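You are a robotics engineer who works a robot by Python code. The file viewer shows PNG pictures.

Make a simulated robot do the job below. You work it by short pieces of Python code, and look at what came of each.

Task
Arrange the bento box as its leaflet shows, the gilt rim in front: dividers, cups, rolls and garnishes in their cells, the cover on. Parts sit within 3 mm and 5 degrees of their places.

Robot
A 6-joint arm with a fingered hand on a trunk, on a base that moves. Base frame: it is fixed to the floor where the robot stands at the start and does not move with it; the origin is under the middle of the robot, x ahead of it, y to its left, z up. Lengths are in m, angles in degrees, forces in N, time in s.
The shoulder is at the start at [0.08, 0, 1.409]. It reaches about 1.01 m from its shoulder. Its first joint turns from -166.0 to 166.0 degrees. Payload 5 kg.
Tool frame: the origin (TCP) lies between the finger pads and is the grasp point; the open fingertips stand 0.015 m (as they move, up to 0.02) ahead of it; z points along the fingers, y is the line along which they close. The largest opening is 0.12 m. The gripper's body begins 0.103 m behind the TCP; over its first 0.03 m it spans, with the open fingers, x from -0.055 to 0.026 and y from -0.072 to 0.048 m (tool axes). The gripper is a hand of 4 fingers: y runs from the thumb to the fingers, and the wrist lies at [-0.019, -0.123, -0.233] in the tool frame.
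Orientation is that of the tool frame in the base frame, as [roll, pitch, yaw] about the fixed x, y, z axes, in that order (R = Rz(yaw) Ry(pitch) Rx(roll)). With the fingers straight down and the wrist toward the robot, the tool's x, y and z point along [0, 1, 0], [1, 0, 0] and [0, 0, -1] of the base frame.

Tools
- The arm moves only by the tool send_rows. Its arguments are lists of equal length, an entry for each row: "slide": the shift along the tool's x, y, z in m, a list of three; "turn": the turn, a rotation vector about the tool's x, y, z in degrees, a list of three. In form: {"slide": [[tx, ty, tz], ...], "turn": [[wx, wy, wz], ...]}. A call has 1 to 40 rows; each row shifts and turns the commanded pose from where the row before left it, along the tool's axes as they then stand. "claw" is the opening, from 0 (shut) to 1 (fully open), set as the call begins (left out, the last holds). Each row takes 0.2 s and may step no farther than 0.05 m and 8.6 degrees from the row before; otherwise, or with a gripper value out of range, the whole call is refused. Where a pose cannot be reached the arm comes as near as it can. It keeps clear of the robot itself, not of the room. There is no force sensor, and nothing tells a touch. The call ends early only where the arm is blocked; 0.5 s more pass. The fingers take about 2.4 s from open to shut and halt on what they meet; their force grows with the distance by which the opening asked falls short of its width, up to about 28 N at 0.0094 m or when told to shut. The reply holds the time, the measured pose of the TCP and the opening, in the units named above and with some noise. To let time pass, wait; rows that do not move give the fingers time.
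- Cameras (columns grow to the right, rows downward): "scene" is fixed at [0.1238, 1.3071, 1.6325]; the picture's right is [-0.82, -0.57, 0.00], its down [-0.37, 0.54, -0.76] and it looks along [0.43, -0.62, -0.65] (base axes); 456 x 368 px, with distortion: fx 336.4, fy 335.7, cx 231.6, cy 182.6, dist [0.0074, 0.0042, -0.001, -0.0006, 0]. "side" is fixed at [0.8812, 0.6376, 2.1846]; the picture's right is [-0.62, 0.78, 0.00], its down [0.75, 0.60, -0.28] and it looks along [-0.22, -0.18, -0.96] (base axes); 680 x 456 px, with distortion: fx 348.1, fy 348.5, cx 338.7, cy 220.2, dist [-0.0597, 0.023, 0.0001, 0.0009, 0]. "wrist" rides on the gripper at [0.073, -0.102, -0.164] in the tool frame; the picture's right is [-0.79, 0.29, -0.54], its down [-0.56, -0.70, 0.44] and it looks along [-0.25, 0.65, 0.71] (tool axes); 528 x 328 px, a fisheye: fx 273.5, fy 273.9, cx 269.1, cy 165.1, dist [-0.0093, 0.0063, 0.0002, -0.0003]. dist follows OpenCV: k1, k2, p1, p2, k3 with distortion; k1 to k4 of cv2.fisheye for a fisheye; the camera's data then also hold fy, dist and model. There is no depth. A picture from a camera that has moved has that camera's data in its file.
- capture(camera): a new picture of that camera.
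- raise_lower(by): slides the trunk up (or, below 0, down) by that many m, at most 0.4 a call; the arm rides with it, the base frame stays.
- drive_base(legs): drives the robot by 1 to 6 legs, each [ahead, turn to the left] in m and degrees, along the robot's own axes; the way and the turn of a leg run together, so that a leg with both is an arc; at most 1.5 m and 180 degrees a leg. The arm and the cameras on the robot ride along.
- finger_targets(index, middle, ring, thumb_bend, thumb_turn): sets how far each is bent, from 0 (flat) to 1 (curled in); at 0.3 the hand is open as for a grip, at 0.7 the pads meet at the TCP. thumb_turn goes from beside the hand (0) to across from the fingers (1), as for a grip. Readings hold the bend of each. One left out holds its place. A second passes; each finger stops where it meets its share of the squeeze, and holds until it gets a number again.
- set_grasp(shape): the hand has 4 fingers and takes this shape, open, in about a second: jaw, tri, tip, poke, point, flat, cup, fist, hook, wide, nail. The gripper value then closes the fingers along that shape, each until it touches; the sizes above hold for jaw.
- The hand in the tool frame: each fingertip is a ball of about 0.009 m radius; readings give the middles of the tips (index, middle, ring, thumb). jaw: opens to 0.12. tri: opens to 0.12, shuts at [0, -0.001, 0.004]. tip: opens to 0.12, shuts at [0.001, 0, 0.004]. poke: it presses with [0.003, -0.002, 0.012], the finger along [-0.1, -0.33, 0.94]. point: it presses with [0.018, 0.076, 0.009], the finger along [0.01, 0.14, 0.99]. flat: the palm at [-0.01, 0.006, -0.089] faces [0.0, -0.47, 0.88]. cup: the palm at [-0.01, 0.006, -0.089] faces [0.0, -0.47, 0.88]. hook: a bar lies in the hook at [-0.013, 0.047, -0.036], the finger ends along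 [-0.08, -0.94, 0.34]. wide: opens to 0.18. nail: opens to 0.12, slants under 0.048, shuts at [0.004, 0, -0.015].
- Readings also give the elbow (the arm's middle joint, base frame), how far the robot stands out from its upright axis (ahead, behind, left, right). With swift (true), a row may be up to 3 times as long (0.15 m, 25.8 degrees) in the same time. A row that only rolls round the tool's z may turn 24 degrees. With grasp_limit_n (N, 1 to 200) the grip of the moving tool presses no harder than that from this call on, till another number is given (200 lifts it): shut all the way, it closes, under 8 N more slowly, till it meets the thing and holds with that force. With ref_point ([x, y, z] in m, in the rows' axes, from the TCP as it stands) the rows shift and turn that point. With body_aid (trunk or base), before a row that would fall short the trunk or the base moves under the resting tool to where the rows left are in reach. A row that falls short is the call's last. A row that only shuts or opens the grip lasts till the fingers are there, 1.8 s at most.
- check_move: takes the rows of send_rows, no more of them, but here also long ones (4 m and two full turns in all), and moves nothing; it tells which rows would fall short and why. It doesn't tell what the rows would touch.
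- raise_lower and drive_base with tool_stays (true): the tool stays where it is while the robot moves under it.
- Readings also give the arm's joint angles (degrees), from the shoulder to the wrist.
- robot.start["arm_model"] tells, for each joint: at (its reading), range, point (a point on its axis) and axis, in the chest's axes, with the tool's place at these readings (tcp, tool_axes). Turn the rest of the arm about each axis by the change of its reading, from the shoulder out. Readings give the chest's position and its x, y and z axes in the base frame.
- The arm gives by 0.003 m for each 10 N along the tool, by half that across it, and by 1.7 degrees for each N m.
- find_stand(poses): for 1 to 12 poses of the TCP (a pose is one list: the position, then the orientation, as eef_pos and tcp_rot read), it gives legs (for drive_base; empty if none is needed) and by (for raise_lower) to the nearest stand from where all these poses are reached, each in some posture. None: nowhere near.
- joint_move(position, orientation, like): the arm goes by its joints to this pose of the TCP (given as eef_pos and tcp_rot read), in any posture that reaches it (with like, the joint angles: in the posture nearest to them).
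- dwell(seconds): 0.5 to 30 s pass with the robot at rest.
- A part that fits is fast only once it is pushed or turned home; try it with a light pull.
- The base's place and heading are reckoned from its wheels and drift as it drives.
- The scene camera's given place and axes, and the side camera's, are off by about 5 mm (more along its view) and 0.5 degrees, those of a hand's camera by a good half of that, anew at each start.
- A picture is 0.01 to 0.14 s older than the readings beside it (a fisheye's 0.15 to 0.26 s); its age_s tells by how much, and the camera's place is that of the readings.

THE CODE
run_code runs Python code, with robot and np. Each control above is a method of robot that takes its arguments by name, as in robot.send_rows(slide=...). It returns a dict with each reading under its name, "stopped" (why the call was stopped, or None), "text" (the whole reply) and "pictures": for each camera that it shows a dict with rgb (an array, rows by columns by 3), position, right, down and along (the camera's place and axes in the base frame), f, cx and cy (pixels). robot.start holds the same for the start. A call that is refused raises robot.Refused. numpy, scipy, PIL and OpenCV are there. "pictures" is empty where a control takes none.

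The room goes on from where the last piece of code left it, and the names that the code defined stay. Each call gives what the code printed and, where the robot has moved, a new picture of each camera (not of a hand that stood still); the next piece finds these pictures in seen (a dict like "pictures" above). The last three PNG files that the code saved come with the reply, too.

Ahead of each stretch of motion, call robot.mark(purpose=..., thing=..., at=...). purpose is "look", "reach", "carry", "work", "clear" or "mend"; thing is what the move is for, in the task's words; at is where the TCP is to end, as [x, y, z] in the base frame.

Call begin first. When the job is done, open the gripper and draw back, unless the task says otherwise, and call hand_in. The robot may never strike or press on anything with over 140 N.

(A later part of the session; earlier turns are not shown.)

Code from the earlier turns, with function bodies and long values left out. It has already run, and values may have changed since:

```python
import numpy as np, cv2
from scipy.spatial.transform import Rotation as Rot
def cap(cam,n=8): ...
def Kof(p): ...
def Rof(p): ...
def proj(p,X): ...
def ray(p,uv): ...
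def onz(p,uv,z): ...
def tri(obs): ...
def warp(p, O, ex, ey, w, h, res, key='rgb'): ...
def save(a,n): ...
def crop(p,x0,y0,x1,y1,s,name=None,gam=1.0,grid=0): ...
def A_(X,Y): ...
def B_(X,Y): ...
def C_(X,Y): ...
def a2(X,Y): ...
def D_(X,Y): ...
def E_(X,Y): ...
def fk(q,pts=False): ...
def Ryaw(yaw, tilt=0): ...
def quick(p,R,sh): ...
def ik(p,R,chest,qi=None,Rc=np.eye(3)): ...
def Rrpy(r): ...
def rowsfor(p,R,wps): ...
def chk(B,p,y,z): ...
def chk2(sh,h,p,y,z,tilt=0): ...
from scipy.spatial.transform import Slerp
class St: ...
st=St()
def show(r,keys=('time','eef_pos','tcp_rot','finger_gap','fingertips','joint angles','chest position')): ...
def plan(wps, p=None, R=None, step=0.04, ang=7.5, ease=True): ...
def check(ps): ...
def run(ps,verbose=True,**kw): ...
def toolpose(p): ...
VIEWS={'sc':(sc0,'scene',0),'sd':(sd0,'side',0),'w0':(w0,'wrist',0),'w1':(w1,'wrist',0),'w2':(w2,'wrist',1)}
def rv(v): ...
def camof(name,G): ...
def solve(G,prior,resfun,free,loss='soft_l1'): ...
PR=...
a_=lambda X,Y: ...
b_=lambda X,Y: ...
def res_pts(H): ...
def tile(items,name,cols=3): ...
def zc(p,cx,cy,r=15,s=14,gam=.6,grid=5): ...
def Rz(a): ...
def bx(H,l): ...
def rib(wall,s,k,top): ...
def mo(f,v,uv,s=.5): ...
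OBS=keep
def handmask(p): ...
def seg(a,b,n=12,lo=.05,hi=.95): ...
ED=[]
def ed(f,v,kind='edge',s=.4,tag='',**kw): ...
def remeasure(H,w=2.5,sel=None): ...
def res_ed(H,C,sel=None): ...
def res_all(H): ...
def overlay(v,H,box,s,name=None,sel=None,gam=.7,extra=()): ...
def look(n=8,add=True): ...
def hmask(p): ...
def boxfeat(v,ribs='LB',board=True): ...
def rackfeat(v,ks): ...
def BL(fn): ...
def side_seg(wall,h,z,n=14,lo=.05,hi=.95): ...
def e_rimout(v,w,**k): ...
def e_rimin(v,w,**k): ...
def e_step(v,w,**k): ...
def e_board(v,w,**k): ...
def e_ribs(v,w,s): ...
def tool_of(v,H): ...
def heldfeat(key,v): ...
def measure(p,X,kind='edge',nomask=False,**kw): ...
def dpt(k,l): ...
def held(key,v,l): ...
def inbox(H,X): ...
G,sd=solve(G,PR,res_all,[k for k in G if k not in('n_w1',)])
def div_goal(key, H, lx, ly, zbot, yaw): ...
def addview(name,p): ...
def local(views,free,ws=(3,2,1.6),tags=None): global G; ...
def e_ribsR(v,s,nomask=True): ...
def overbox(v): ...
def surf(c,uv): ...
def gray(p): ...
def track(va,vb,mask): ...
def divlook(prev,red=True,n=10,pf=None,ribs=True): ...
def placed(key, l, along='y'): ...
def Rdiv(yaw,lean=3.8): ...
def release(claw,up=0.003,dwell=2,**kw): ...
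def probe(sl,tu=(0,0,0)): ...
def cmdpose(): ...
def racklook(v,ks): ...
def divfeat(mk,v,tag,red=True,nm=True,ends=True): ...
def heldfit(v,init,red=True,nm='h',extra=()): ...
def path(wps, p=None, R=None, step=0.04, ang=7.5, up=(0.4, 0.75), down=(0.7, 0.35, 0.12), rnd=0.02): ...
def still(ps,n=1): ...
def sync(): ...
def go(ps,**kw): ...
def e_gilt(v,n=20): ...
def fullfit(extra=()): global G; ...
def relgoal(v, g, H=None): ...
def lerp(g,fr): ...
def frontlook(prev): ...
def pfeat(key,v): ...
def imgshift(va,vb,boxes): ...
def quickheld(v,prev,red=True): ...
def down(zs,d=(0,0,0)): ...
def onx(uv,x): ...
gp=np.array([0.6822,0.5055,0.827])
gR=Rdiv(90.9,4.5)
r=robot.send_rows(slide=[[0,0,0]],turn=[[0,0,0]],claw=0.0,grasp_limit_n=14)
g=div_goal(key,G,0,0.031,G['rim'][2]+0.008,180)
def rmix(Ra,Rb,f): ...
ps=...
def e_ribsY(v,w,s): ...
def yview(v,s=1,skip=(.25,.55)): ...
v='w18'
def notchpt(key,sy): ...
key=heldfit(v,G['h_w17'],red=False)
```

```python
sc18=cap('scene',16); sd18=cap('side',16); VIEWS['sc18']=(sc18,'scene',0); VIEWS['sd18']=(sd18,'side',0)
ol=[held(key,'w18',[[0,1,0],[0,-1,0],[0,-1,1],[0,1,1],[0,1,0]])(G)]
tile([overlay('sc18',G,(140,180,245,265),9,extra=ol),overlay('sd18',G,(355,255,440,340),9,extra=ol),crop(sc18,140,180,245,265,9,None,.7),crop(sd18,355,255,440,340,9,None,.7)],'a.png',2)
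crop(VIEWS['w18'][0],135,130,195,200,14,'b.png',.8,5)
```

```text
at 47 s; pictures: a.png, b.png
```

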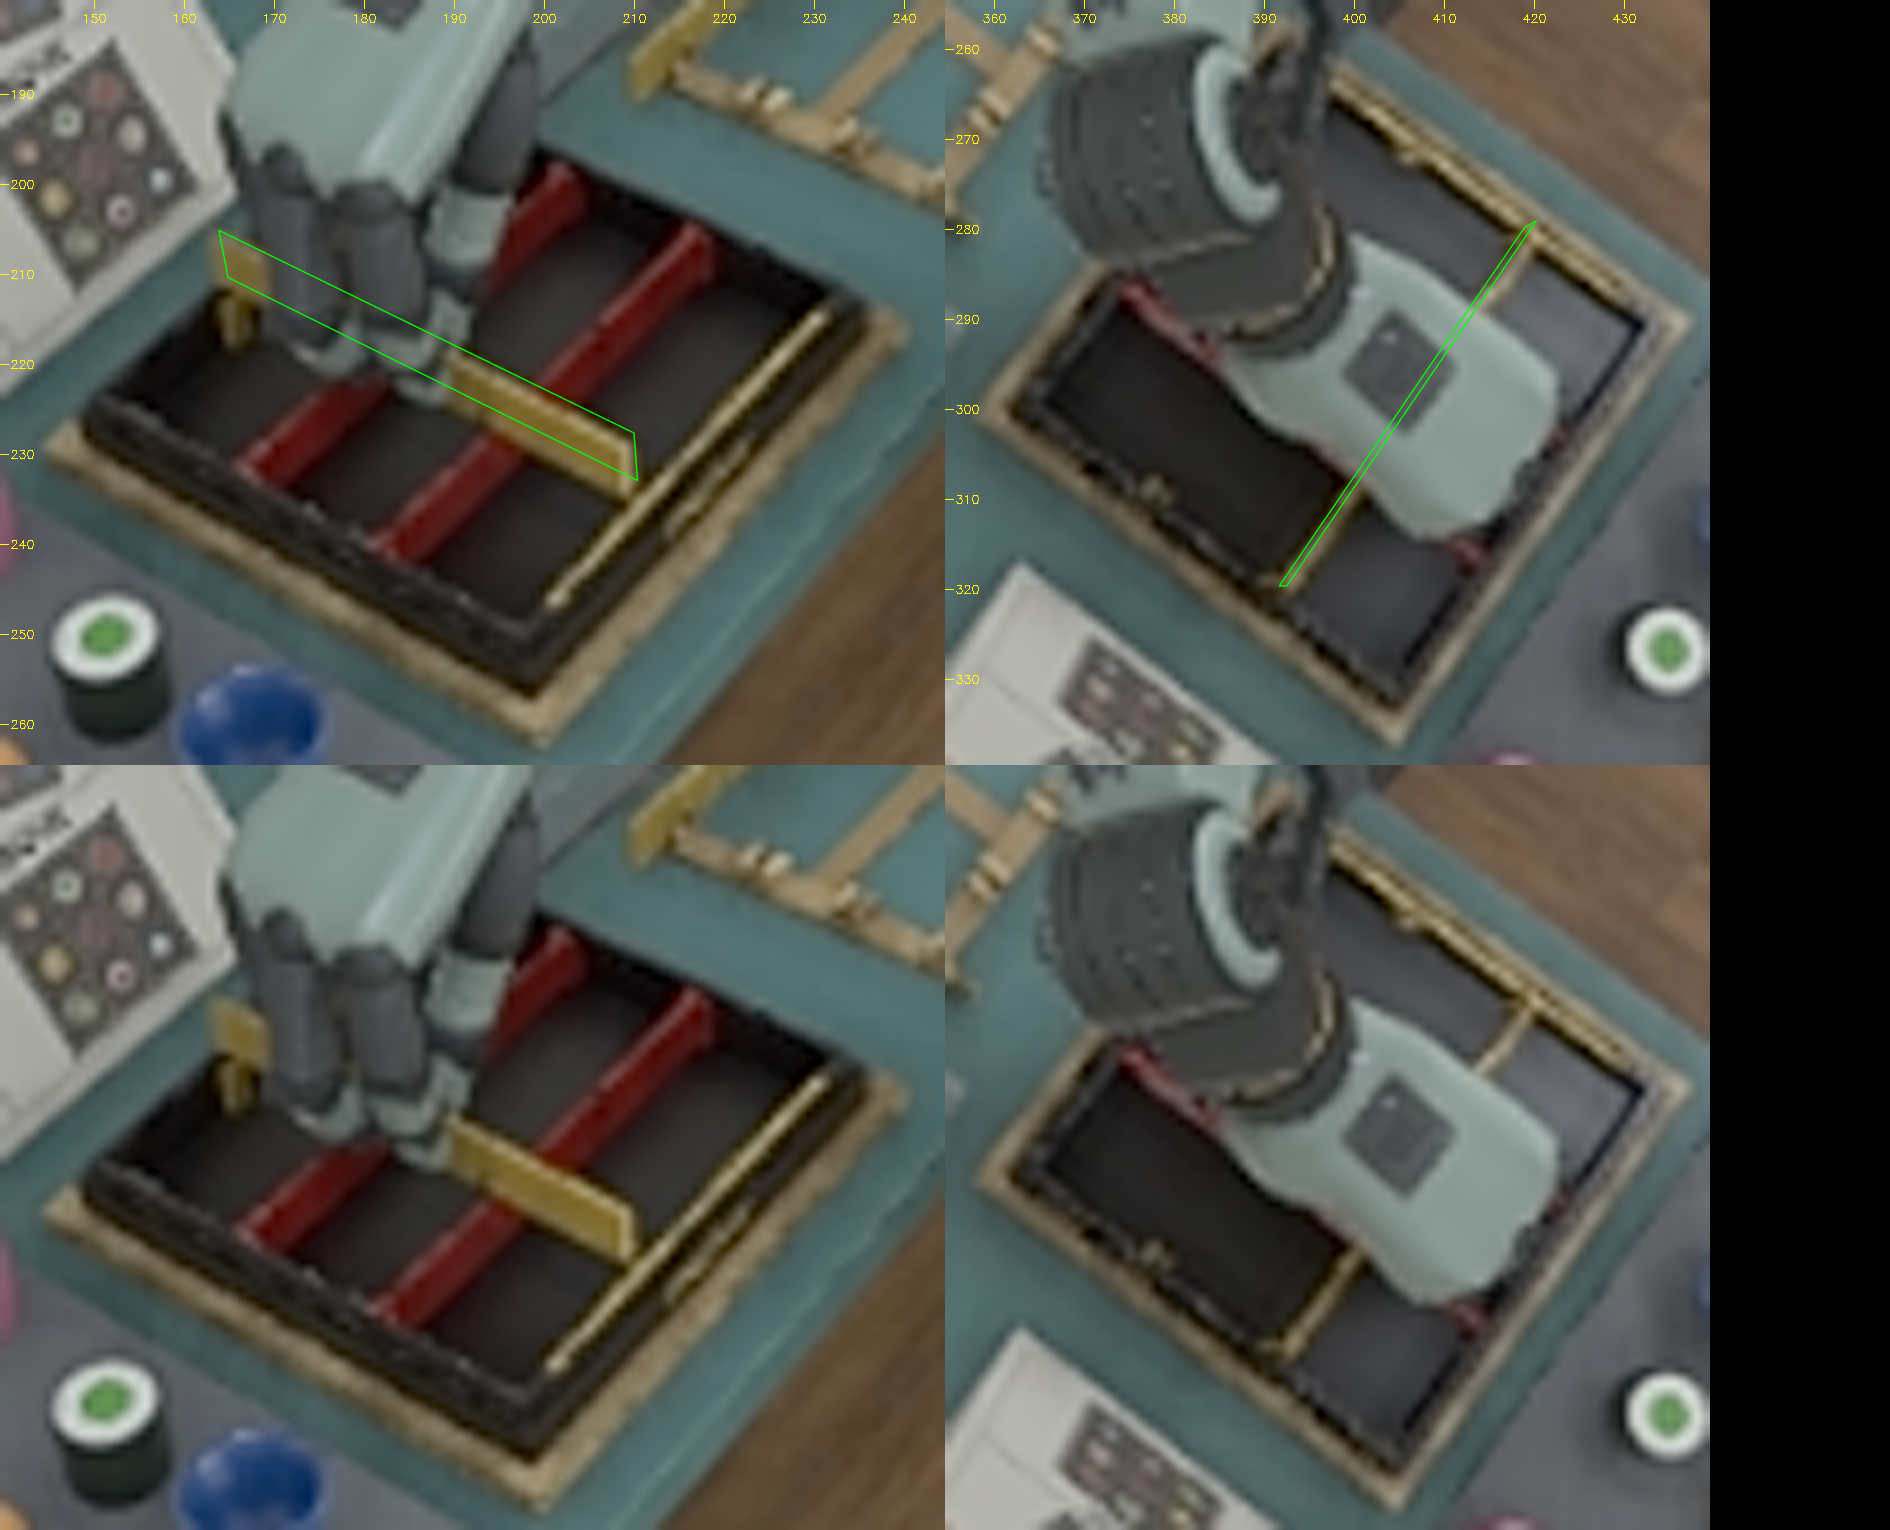

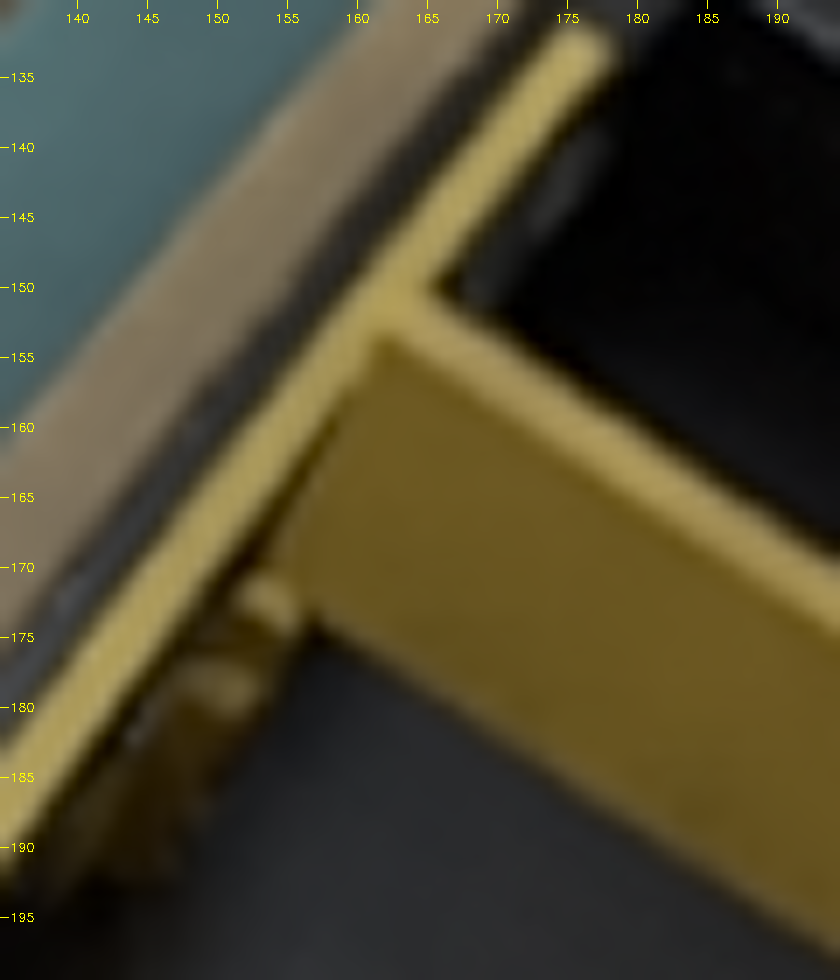

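```python
def yheld(v,key,sc,sd_,prev,side=True):
    ED[:]=[e for e in ED if e['tag']!=key]; G[key]=G[prev].copy(); PR[key]=(G[prev].copy(),np.array([.0004,.0015,.0005,3,2,2]))
    ch=np.array([-.7,-.3,.8]); E=lambda l,vv=v,s=.3,**k:ed(held(key,v,l),vv,tag=key,s=s,**k)
    E(seg([-1,1,0],[-1,1,1],3,.2,.45),chan=np.array([-.5,-.5,0]),w=1.2,mincon=4,s=.5)
    E(seg([-1,.95,0],[-1,.42,0],14)); E(seg([1,.92,1],[1,.25,1],16),chan=np.array([-.4,-.5,-.1]),mincon=6)
    E(seg([-1,-1,0],[-1,-1,1],5,.3,.85),nomask=True); E(seg([-1,-.82,0],[-1,-.92,0],3,.1,.9),nomask=True); E(seg([1,-.78,1],[1,-1,1],4,.2,.85),nomask=True,chan=ch,mincon=6)
    E(lambda H:seg([-1,(H['notch'][0]+H['notch'][1])/H['dv'][0],.08],[-1,(H['notch'][0]+H['notch'][1])/H['dv'][0],.38],3,0,1),w=1.5,s=.5)
    E(seg([-1,.92,1],[-1,.3,1],8),sc,.3,mincon=6); E(seg([1,.92,0],[1,.3,0],8),sc,.3,mincon=6)
    if side:
        E(seg([0,.88,.5],[0,.66,.5],3),sd_,.25,kind='ridge',chan=np.array([.6,.4,-1]),mincon=4); E(seg([0,-.58,.5],[0,-.9,.5],4),sd_,.25,kind='ridge',chan=np.array([.6,.4,-1]),mincon=4)
def fixedref(sc,sd_):
    for vv in (sc,sd_): ed(BL(lambda H:seg([-H['gilt'][0],H['gilt'][1],H['gilt'][2]],[-H['gilt'][0],-H['gilt'][1],H['gilt'][2]],14)),vv,'ridge',tag='gilt',s=.5)
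yheld('w18',key,'sc18','sd18','h_w17'); G[key][5]=-0.8; fixedref('sc18','sd18')
local(['w18','sc18','sd18'],[key],tags=[key],ws=(2.5,1.6,1.3))
print(inbox(G,held(key,v,[[0,1,0],[0,-1,0],[0,1,1],[0,-1,1]])(G)))
remeasure(G,1.5); fullfit([key,'h_w17','n_w18','n_w13','pF','pB','y2'])
print(inbox(G,held(key,v,[[0,1,0],[0,-1,0],[0,1,1],[0,-1,1]])(G))); print(tool_of(v,G)[0]-st.p)
ol=[held(key,'w18',[[0,1,0],[0,-1,0],[0,-1,1],[0,1,1],[0,1,0]])(G)]
tile([overlay('sc18',G,(140,180,245,265),9),overlay('sd18',G,(355,255,440,340),9)],'a.png',2); overlay(v,G,(130,130,370,300),6,'b.png',gam=.55)
```

```text
resid [('h_w18', 3, -0.25), ('h_w18', 14, 0.04), ('h_w18', 15, -0.01), ('h_w18', 5, 0.04), ('h_w18', 3, 0.32), ('h_w18', 4, -0.02), ('h_w18', 3, 0.14), ('h_w18', 8, 0.25), ('h_w18', 8, -0.3), ('h_w18', 3, -0.25), ('h_w18', 4, -0.42)]
h_w18 [-0.0007 -0.0022  0.0088  7.1418 -0.7817 -0.6126] sd [0.0002 0.0001 0.0002 0.2604 0.1444 0.0878]
[[-0.0916  0.0305  0.839 ]
 [ 0.0933  0.0315  0.841 ]
 [-0.0918  0.0305  0.8629]
 [ 0.093   0.0316  0.865 ]]
t 82.61320066452026
mount [ 0.0021 -0.0022  0.0006 -0.2903 -0.2392  0.0713] [0.0004 0.0004 0.0004 0.0663 0.0641 0.0989]
box [0.6721 0.7547 0.8057] [0.0004 0.0003 0.0977]
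rib [0.0902 0.031  0.0035 0.8315 0.8097] [0.0002 0.0001 0.     0.0005 0.0005]
rim [0.093  0.0986 0.8348] [0.0003 0.0003 0.0005]
step [0.1023 0.8267] [0.0002 0.0007]
board [0.1121 0.8113] [0.0002 0.0005]
gilt [0.0958 0.0803 0.8343] [0.0002 0.0003 0.0004]
zt 0.8016 0.0005
dv [0.0926 0.8289 0.8049 0.0015] [0.0002 0.0005 0.0005 0.0001]
h_w18 [-0.0008 -0.0023  0.0083  6.505  -0.5881 -0.7247] [0.0003 0.0003 0.0003 0.4074 0.2093 0.1541]
h_w17 [-0.001  -0.0024  0.0079  6.4596 -0.3364 -0.0211] [0.0003 0.0003 0.0005 0.4547 0.2598 0.1922]
n_w18 [ 0.0009 -0.     -0.0002  0.0295  0.0725 -0.1966] [0.0005 0.0004 0.0004 0.0856 0.0845 0.054 ]
n_w13 [-0.0007 -0.0005  0.0001  0.1017  0.0276 -0.0722] [0.0003 0.0003 0.0004 0.0788 0.0708 0.0547]
pF [-0.0308 -0.0001  0.833   0.8329 -0.3209] [0.0002 0.0004 0.0004 0.0005 0.3836]
pB [ 0.0311 -0.0003  0.8336  0.8329  0.4467] [0.0004 0.0004 0.0004 0.0006 0.3957]
y2 [0.7261 0.5052 0.8401] [0.0007 0.0006 0.1787]
[[-0.0911  0.0307  0.8395]
 [ 0.0941  0.0322  0.8405]
 [-0.0912  0.0305  0.8635]
 [ 0.094   0.032   0.8645]]
[ 0.0012  0.0002 -0.0023]
at 47 s; pictures: a.png, b.png
```

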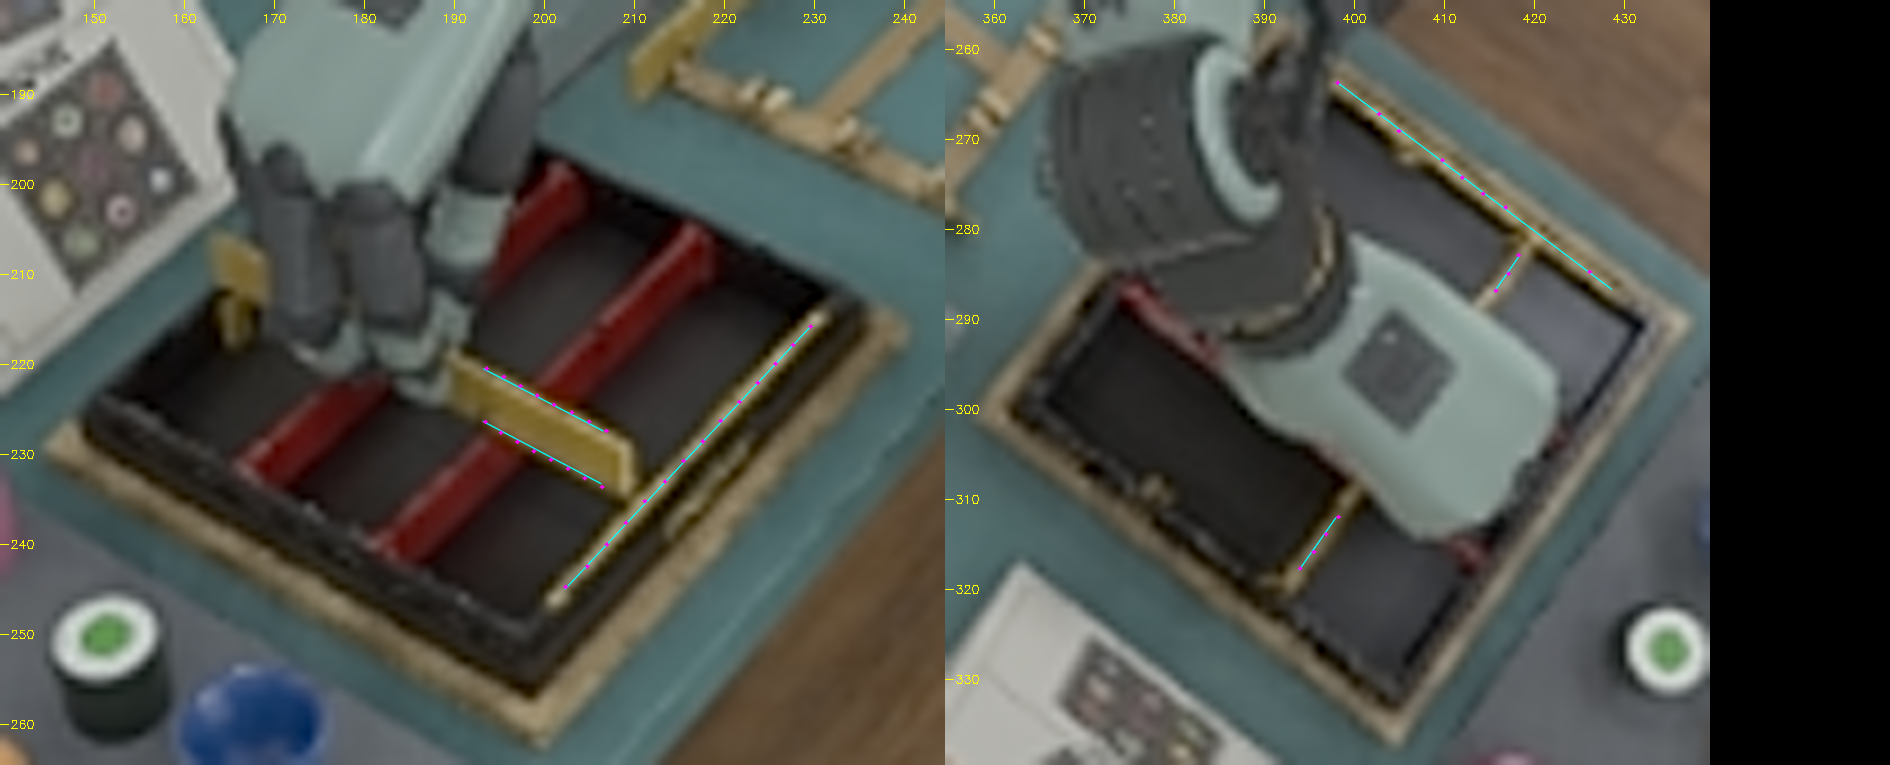

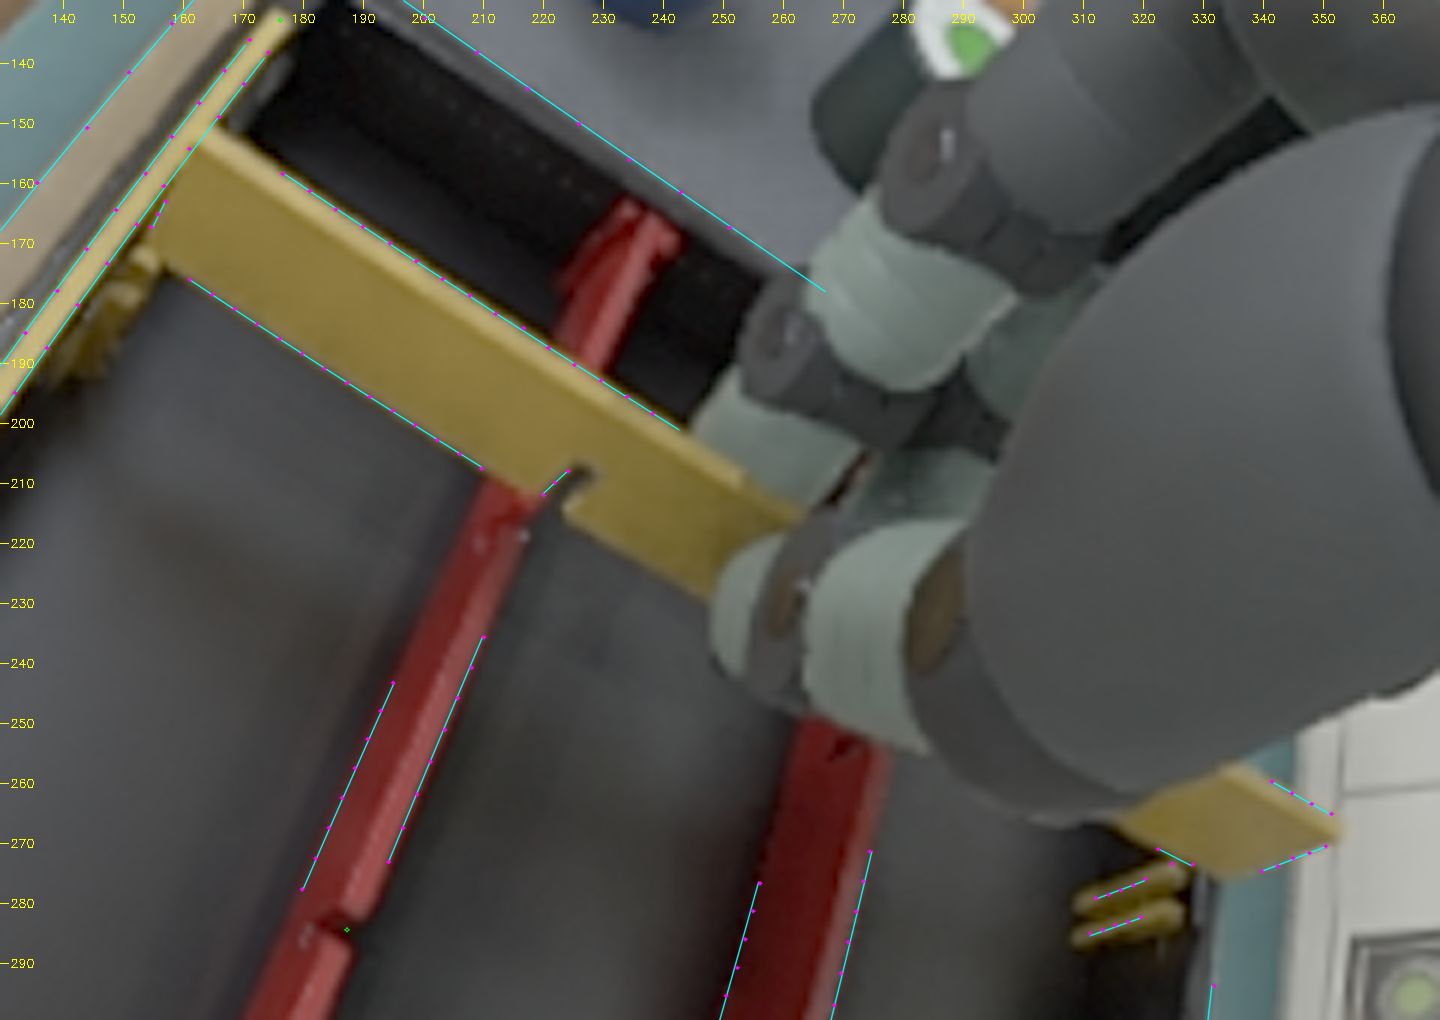

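```python
g=relgoal('w18',div_goal(key,G,0.0001,0.031,G['rim'][2]+0.0012,180)); print(g[0]-st.p)
go(still(lerp(g,(.5,.9,1))))
def ylook(prev,s=1):
    v=look(12); sc,sd_='sc'+v,'sd'+v; VIEWS[sc]=(cap('scene',12),'scene',0); VIEWS[sd_]=(cap('side',12),'side',0); key='h_'+v
    yview(v,s); mo_=None; local([v],['n_'+v],ws=(3.5,2,1.5))
    yheld(v,key,sc,sd_,prev); PR[key]=(G[prev].copy(),np.array([.0003,.0005,.0003,1,.5,.5])); local([v,sc,sd_],[key],tags=[key],ws=(2,1.5,1.3))
    print(inbox(G,held(key,v,[[0,1,0],[0,-1,0],[0,1,1],[0,-1,1]])(G))); print(tool_of(v,G)[0]-st.p)
    rt=[np.array([rib(w,s,k,1)(G),rib(w,s,k,0)(G)]) for w in 'FB' for k in(1,-1)]
    overlay(v,G,(130,130,370,310),6,'b.png',gam=.55,extra=rt); return v,key
v,key=ylook(key)
```

```text
[-0.0013 -0.0003 -0.0041]
stopped: None {'time': 48.1, 'eef_pos': [0.6701, 0.7863, 0.8583], 'tcp_rot': [173.3, -0.7, -179.8], 'finger_gap': 0.0, 'fingertips': [[0.012, 0.0065, 0.0045], [-0.011, 0.0059, 0.0053], [-0.0343, -0.0055, -0.0783], [0.0012, -0.0109, 0.0042]], 'joint angles': [-72.6, 9.7, 0.0, 97.1, 34.9, -80.0, -51.6], 'chest position': [0.2696, 0.4233, 1.4081]}
  cmd [0.6698 0.7868 0.8587] err mm [ 0.3 -0.5 -0.4] deg [ 0.16  0.03 -0.12]
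w19 cam-derived tool [0.6708 0.7864 0.8574] minus cmd mm [ 1.  -0.4 -1.3] deg [ 0.24 -0.05 -0.09]
resid [('gilt', 20, 0.06), ('gilt', 20, -0.16), ('boardF', 16, -0.27), ('rimoutL', 8, 0.2), ('rimoutB', 5, -0.29), ('rib', 5, -0.14), ('rib', 5, -0.03), ('pF', 8, -0.23), ('pF', 8, 0.12), ('pB', 7, 0.34), ('pB', 8, -0.16)]
n_w19 [ 0.0017  0.0004 -0.0004  0.0734 -0.0285 -0.0091] sd [0.0001 0.0002 0.0001 0.0853 0.0721 0.0418]
resid [('h_w19', 3, -0.23), ('h_w19', 14, 0.02), ('h_w19', 15, -0.02), ('h_w19', 5, 0.07), ('h_w19', 2, -0.04), ('h_w19', 4, -0.03), ('h_w19', 3, 0.06), ('h_w19', 8, 0.19), ('h_w19', 8, -0.14), ('h_w19', 3, 0.01), ('h_w19', 4, -0.07)]
h_w19 [-0.0008 -0.0024  0.008   6.2495 -0.524  -0.8125] sd [0.0001 0.0001 0.0002 0.2496 0.1392 0.084 ]
[[-0.0911  0.0305  0.8368]
 [ 0.0941  0.0311  0.8367]
 [-0.0911  0.0302  0.8608]
 [ 0.0941  0.0309  0.8607]]
[ 0.0027  0.     -0.0017]
at 48 s; pictures: scene, wrist, side, b.png
```

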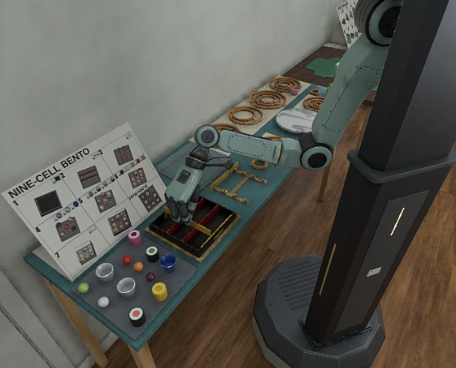

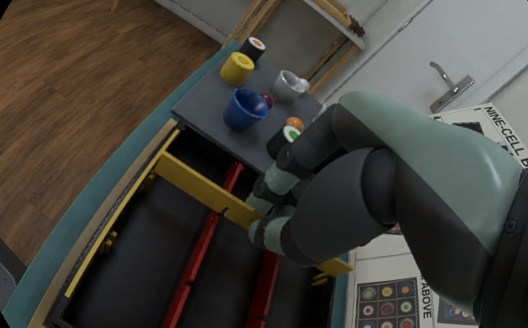

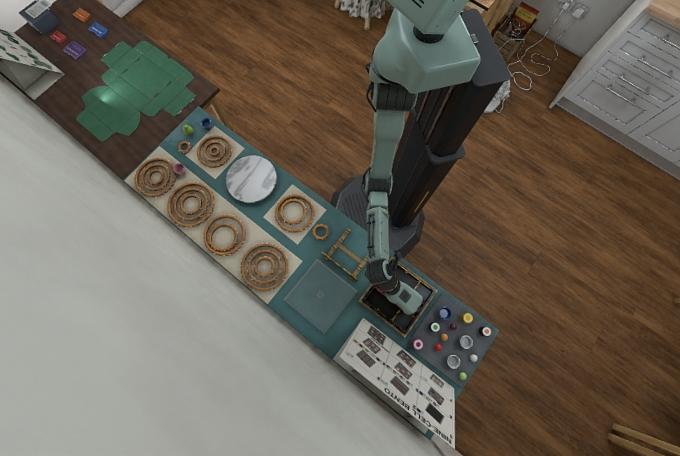

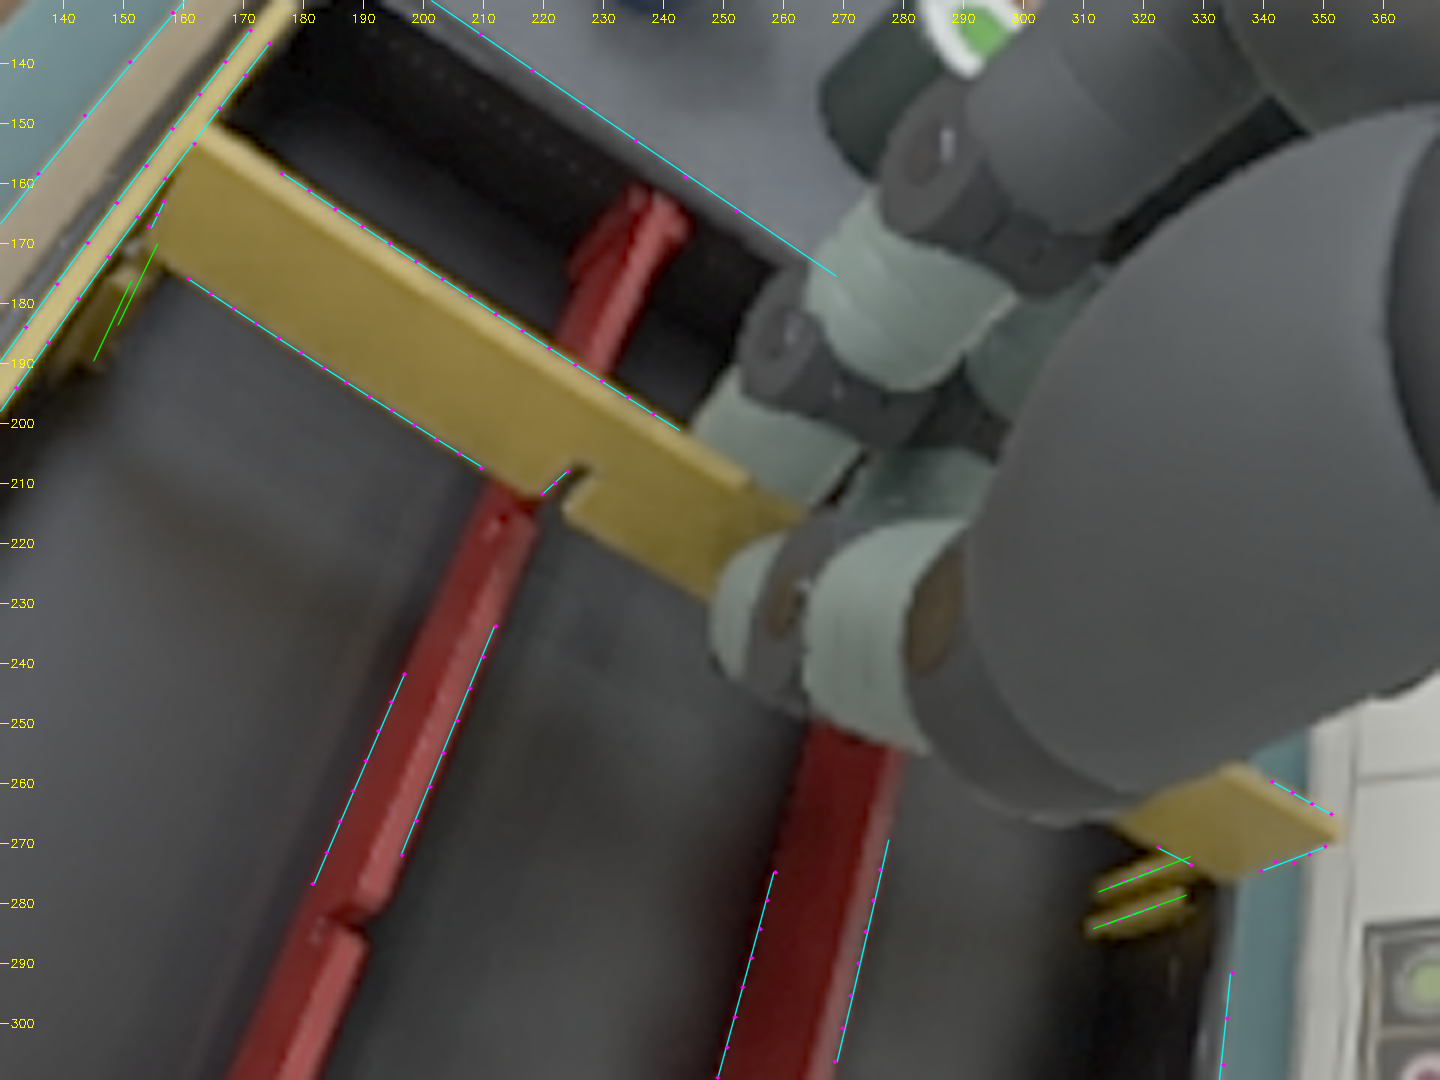

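```python
d=Rz(G['box'][2])@np.array([-0.0013,0.0001,0])
go(still([(st.p+d+[0,0,-0.0005],st.R)],2)); v,key=ylook(key)
```

```text
stopped: None {'time': 48.8, 'eef_pos': [0.6697, 0.7868, 0.8579], 'tcp_rot': [173.3, -0.6, -179.8], 'finger_gap': 0.0, 'fingertips': [[0.012, 0.0065, 0.0045], [-0.011, 0.0059, 0.0053], [-0.0343, -0.0055, -0.0783], [0.0012, -0.0109, 0.0042]], 'joint angles': [-72.6, 9.6, 0.0, 97.2, 34.9, -80.0, -51.6], 'chest position': [0.2697, 0.4234, 1.4081]}
  cmd [0.6685 0.7869 0.8582] err mm [ 1.2 -0.1 -0.3] deg [ 0.16 -0.07 -0.12]
w20 cam-derived tool [0.6685 0.7856 0.8567] minus cmd mm [-0.  -1.3 -1.5] deg [ 0.18 -0.14  0.01]
resid [('gilt', 19, 0.08), ('gilt', 20, -0.13), ('boardF', 16, -0.2), ('rimoutL', 8, 0.25), ('rimoutB', 5, -0.23), ('rib', 4, -0.23), ('rib', 5, -0.03), ('pF', 8, -0.15), ('pF', 8, 0.14), ('pB', 7, 0.19), ('pB', 8, -0.17)]
n_w20 [ 0.0026  0.0008 -0.0002  0.0828  0.0171 -0.1665] sd [0.0001 0.0002 0.0001 0.0859 0.0717 0.0422]
resid [('h_w20', 14, 0.02), ('h_w20', 15, -0.02), ('h_w20', 4, -0.01), ('h_w20', 2, 0.16), ('h_w20', 4, 0.02), ('h_w20', 3, -0.16), ('h_w20', 8, 0.23), ('h_w20', 8, -0.13), ('h_w20', 3, -0.1), ('h_w20', 4, -0.13)]
h_w20 [-0.0005 -0.0027  0.0081  6.4875  0.9237  0.0288] sd [0.0002 0.0001 0.0002 0.2533 0.1426 0.0891]
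[[-0.093   0.031   0.8385]
 [ 0.0921  0.029   0.8338]
 [-0.0924  0.0309  0.8625]
 [ 0.0928  0.0289  0.8577]]
[ 0.0026 -0.0005 -0.0017]
at 49 s; pictures: scene, wrist, side, b.png
```

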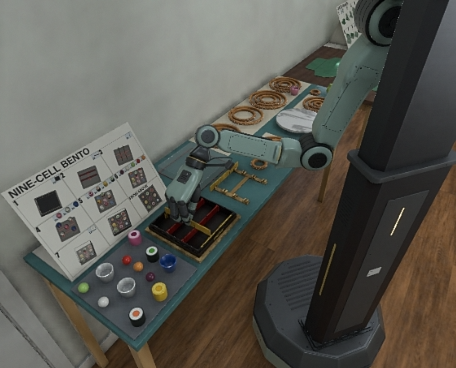

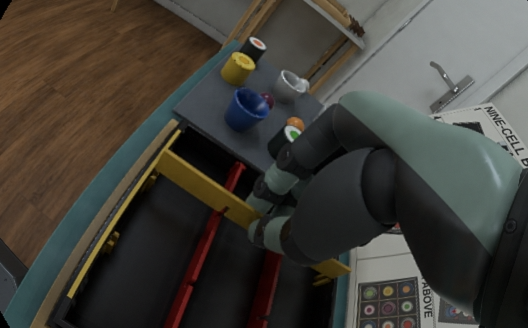

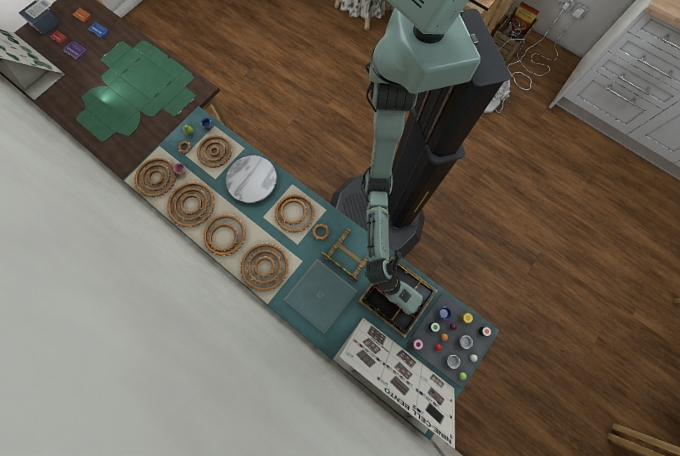

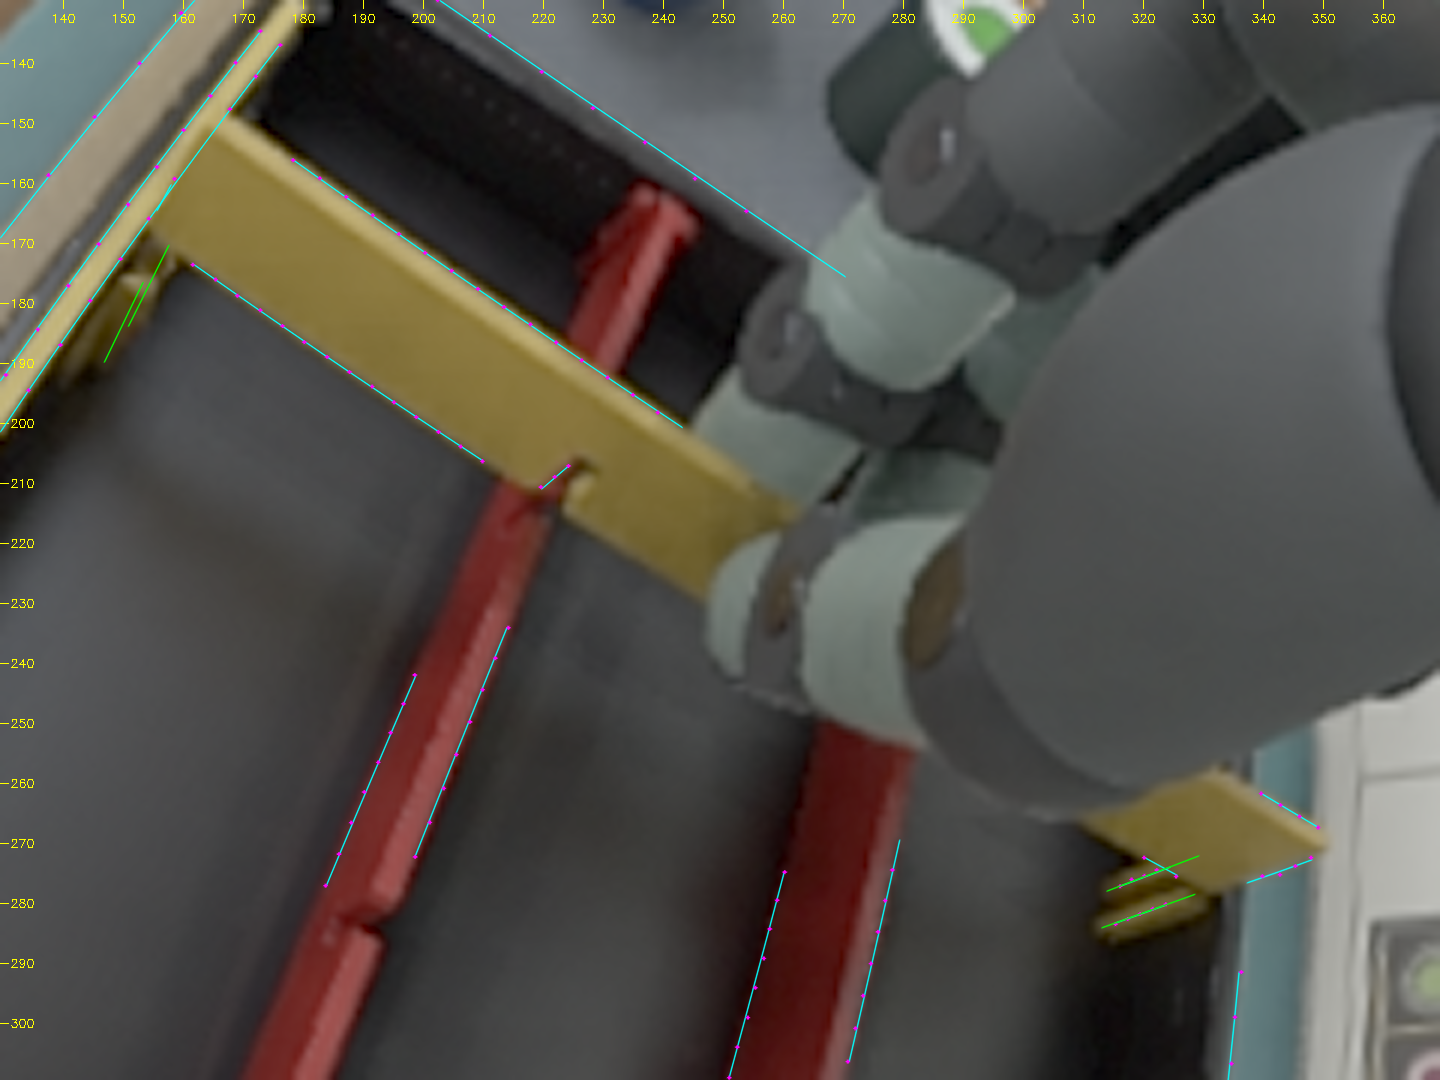

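```python
tile([crop(VIEWS[v_][0],*b,12,None,.6,5) for v_ in ('w19','w20') for b in ((135,135,185,195),(195,185,255,245),(300,245,360,305))],'a.png',3)
tile([crop(VIEWS[v_][0],*b,12,None,.7,5) for v_,b in (('scw19',(155,195,220,245)),('scw20',(155,195,220,245)),('sdw19',(380,270,430,325)),('sdw20',(380,270,430,325)))],'b.png',2)
```

```text
at 49 s; pictures: b.png
```

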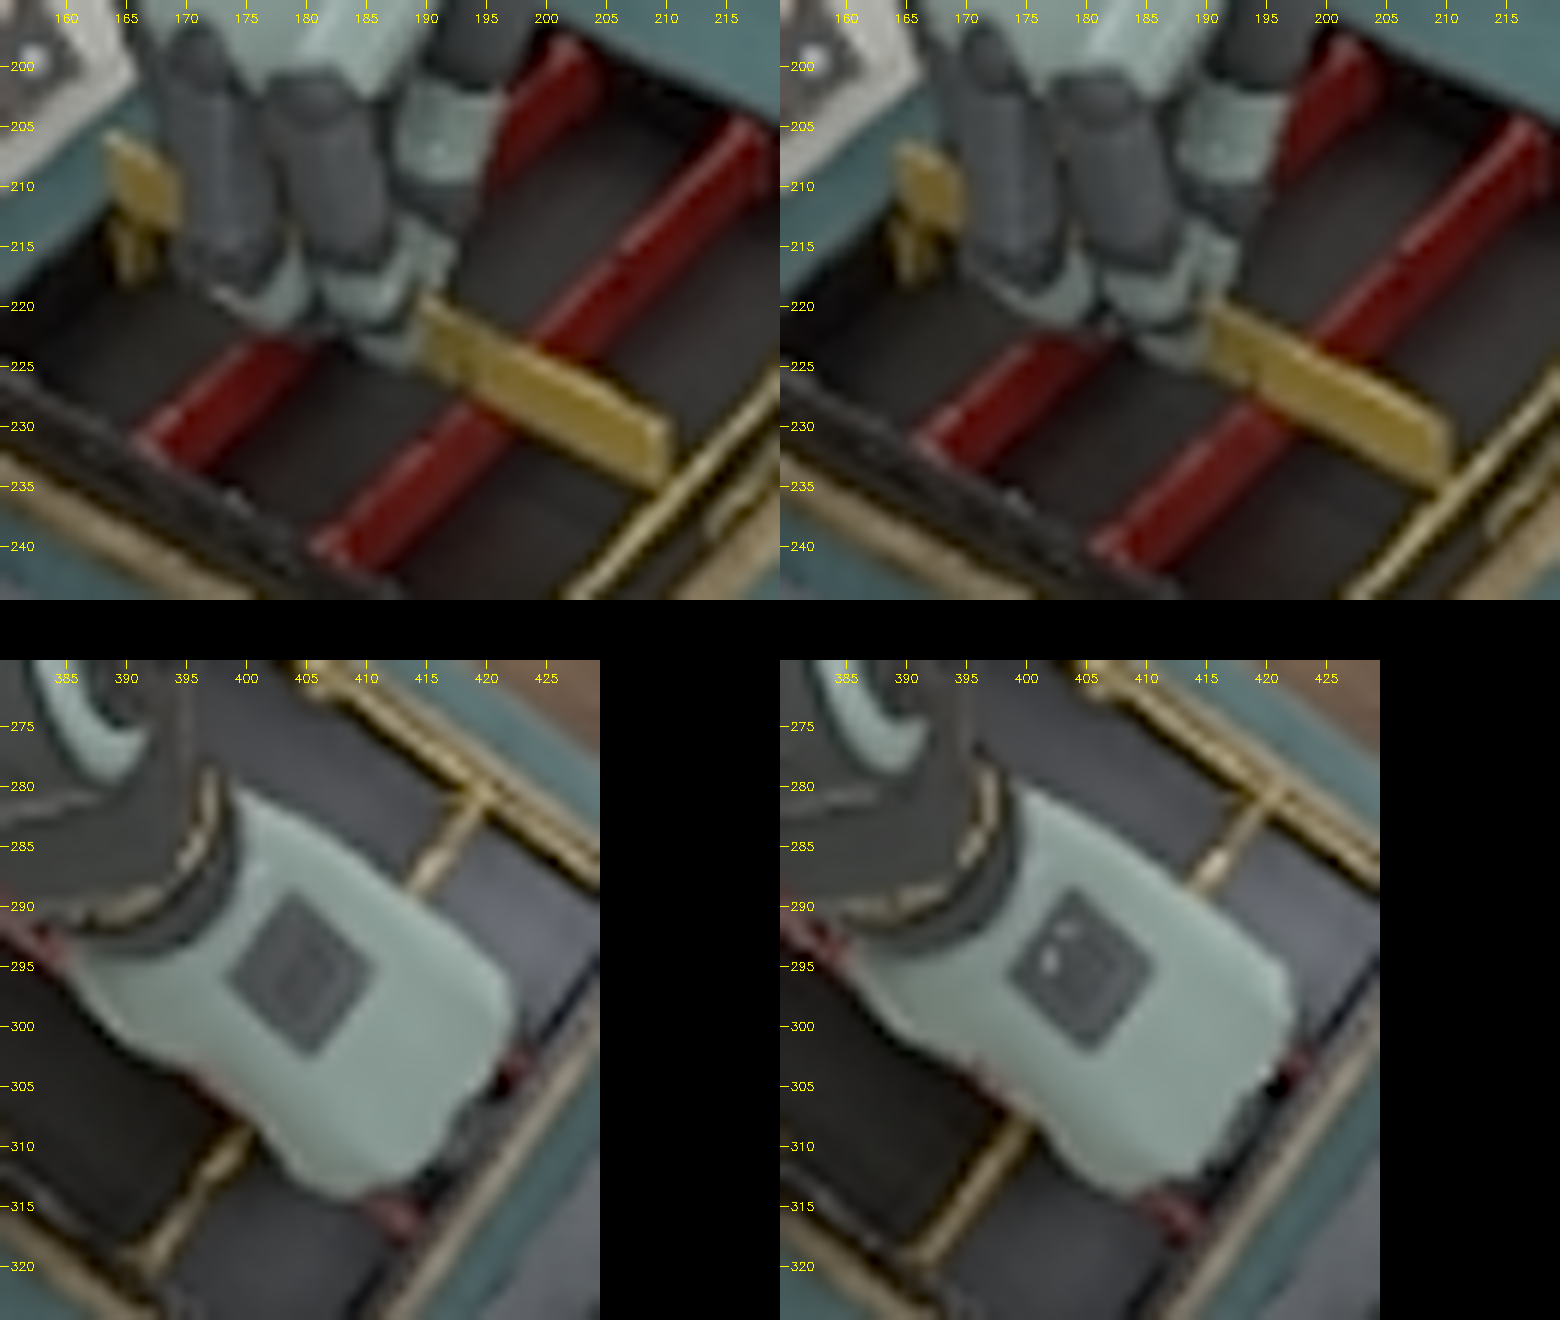

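```python
print(VIEWS['w19'][0]['f32'].shape)
ims=[crop(VIEWS[v_][0],b[0],b[1],b[2],b[3],11,None,.6,5) for v_ in ('w19','w20') for b in ((135,135,185,195),(195,185,255,245),(300,245,360,305))]
tile(ims,'c.png',3)
```

```text
(328, 528, 3)
at 49 s; pictures: c.png
```

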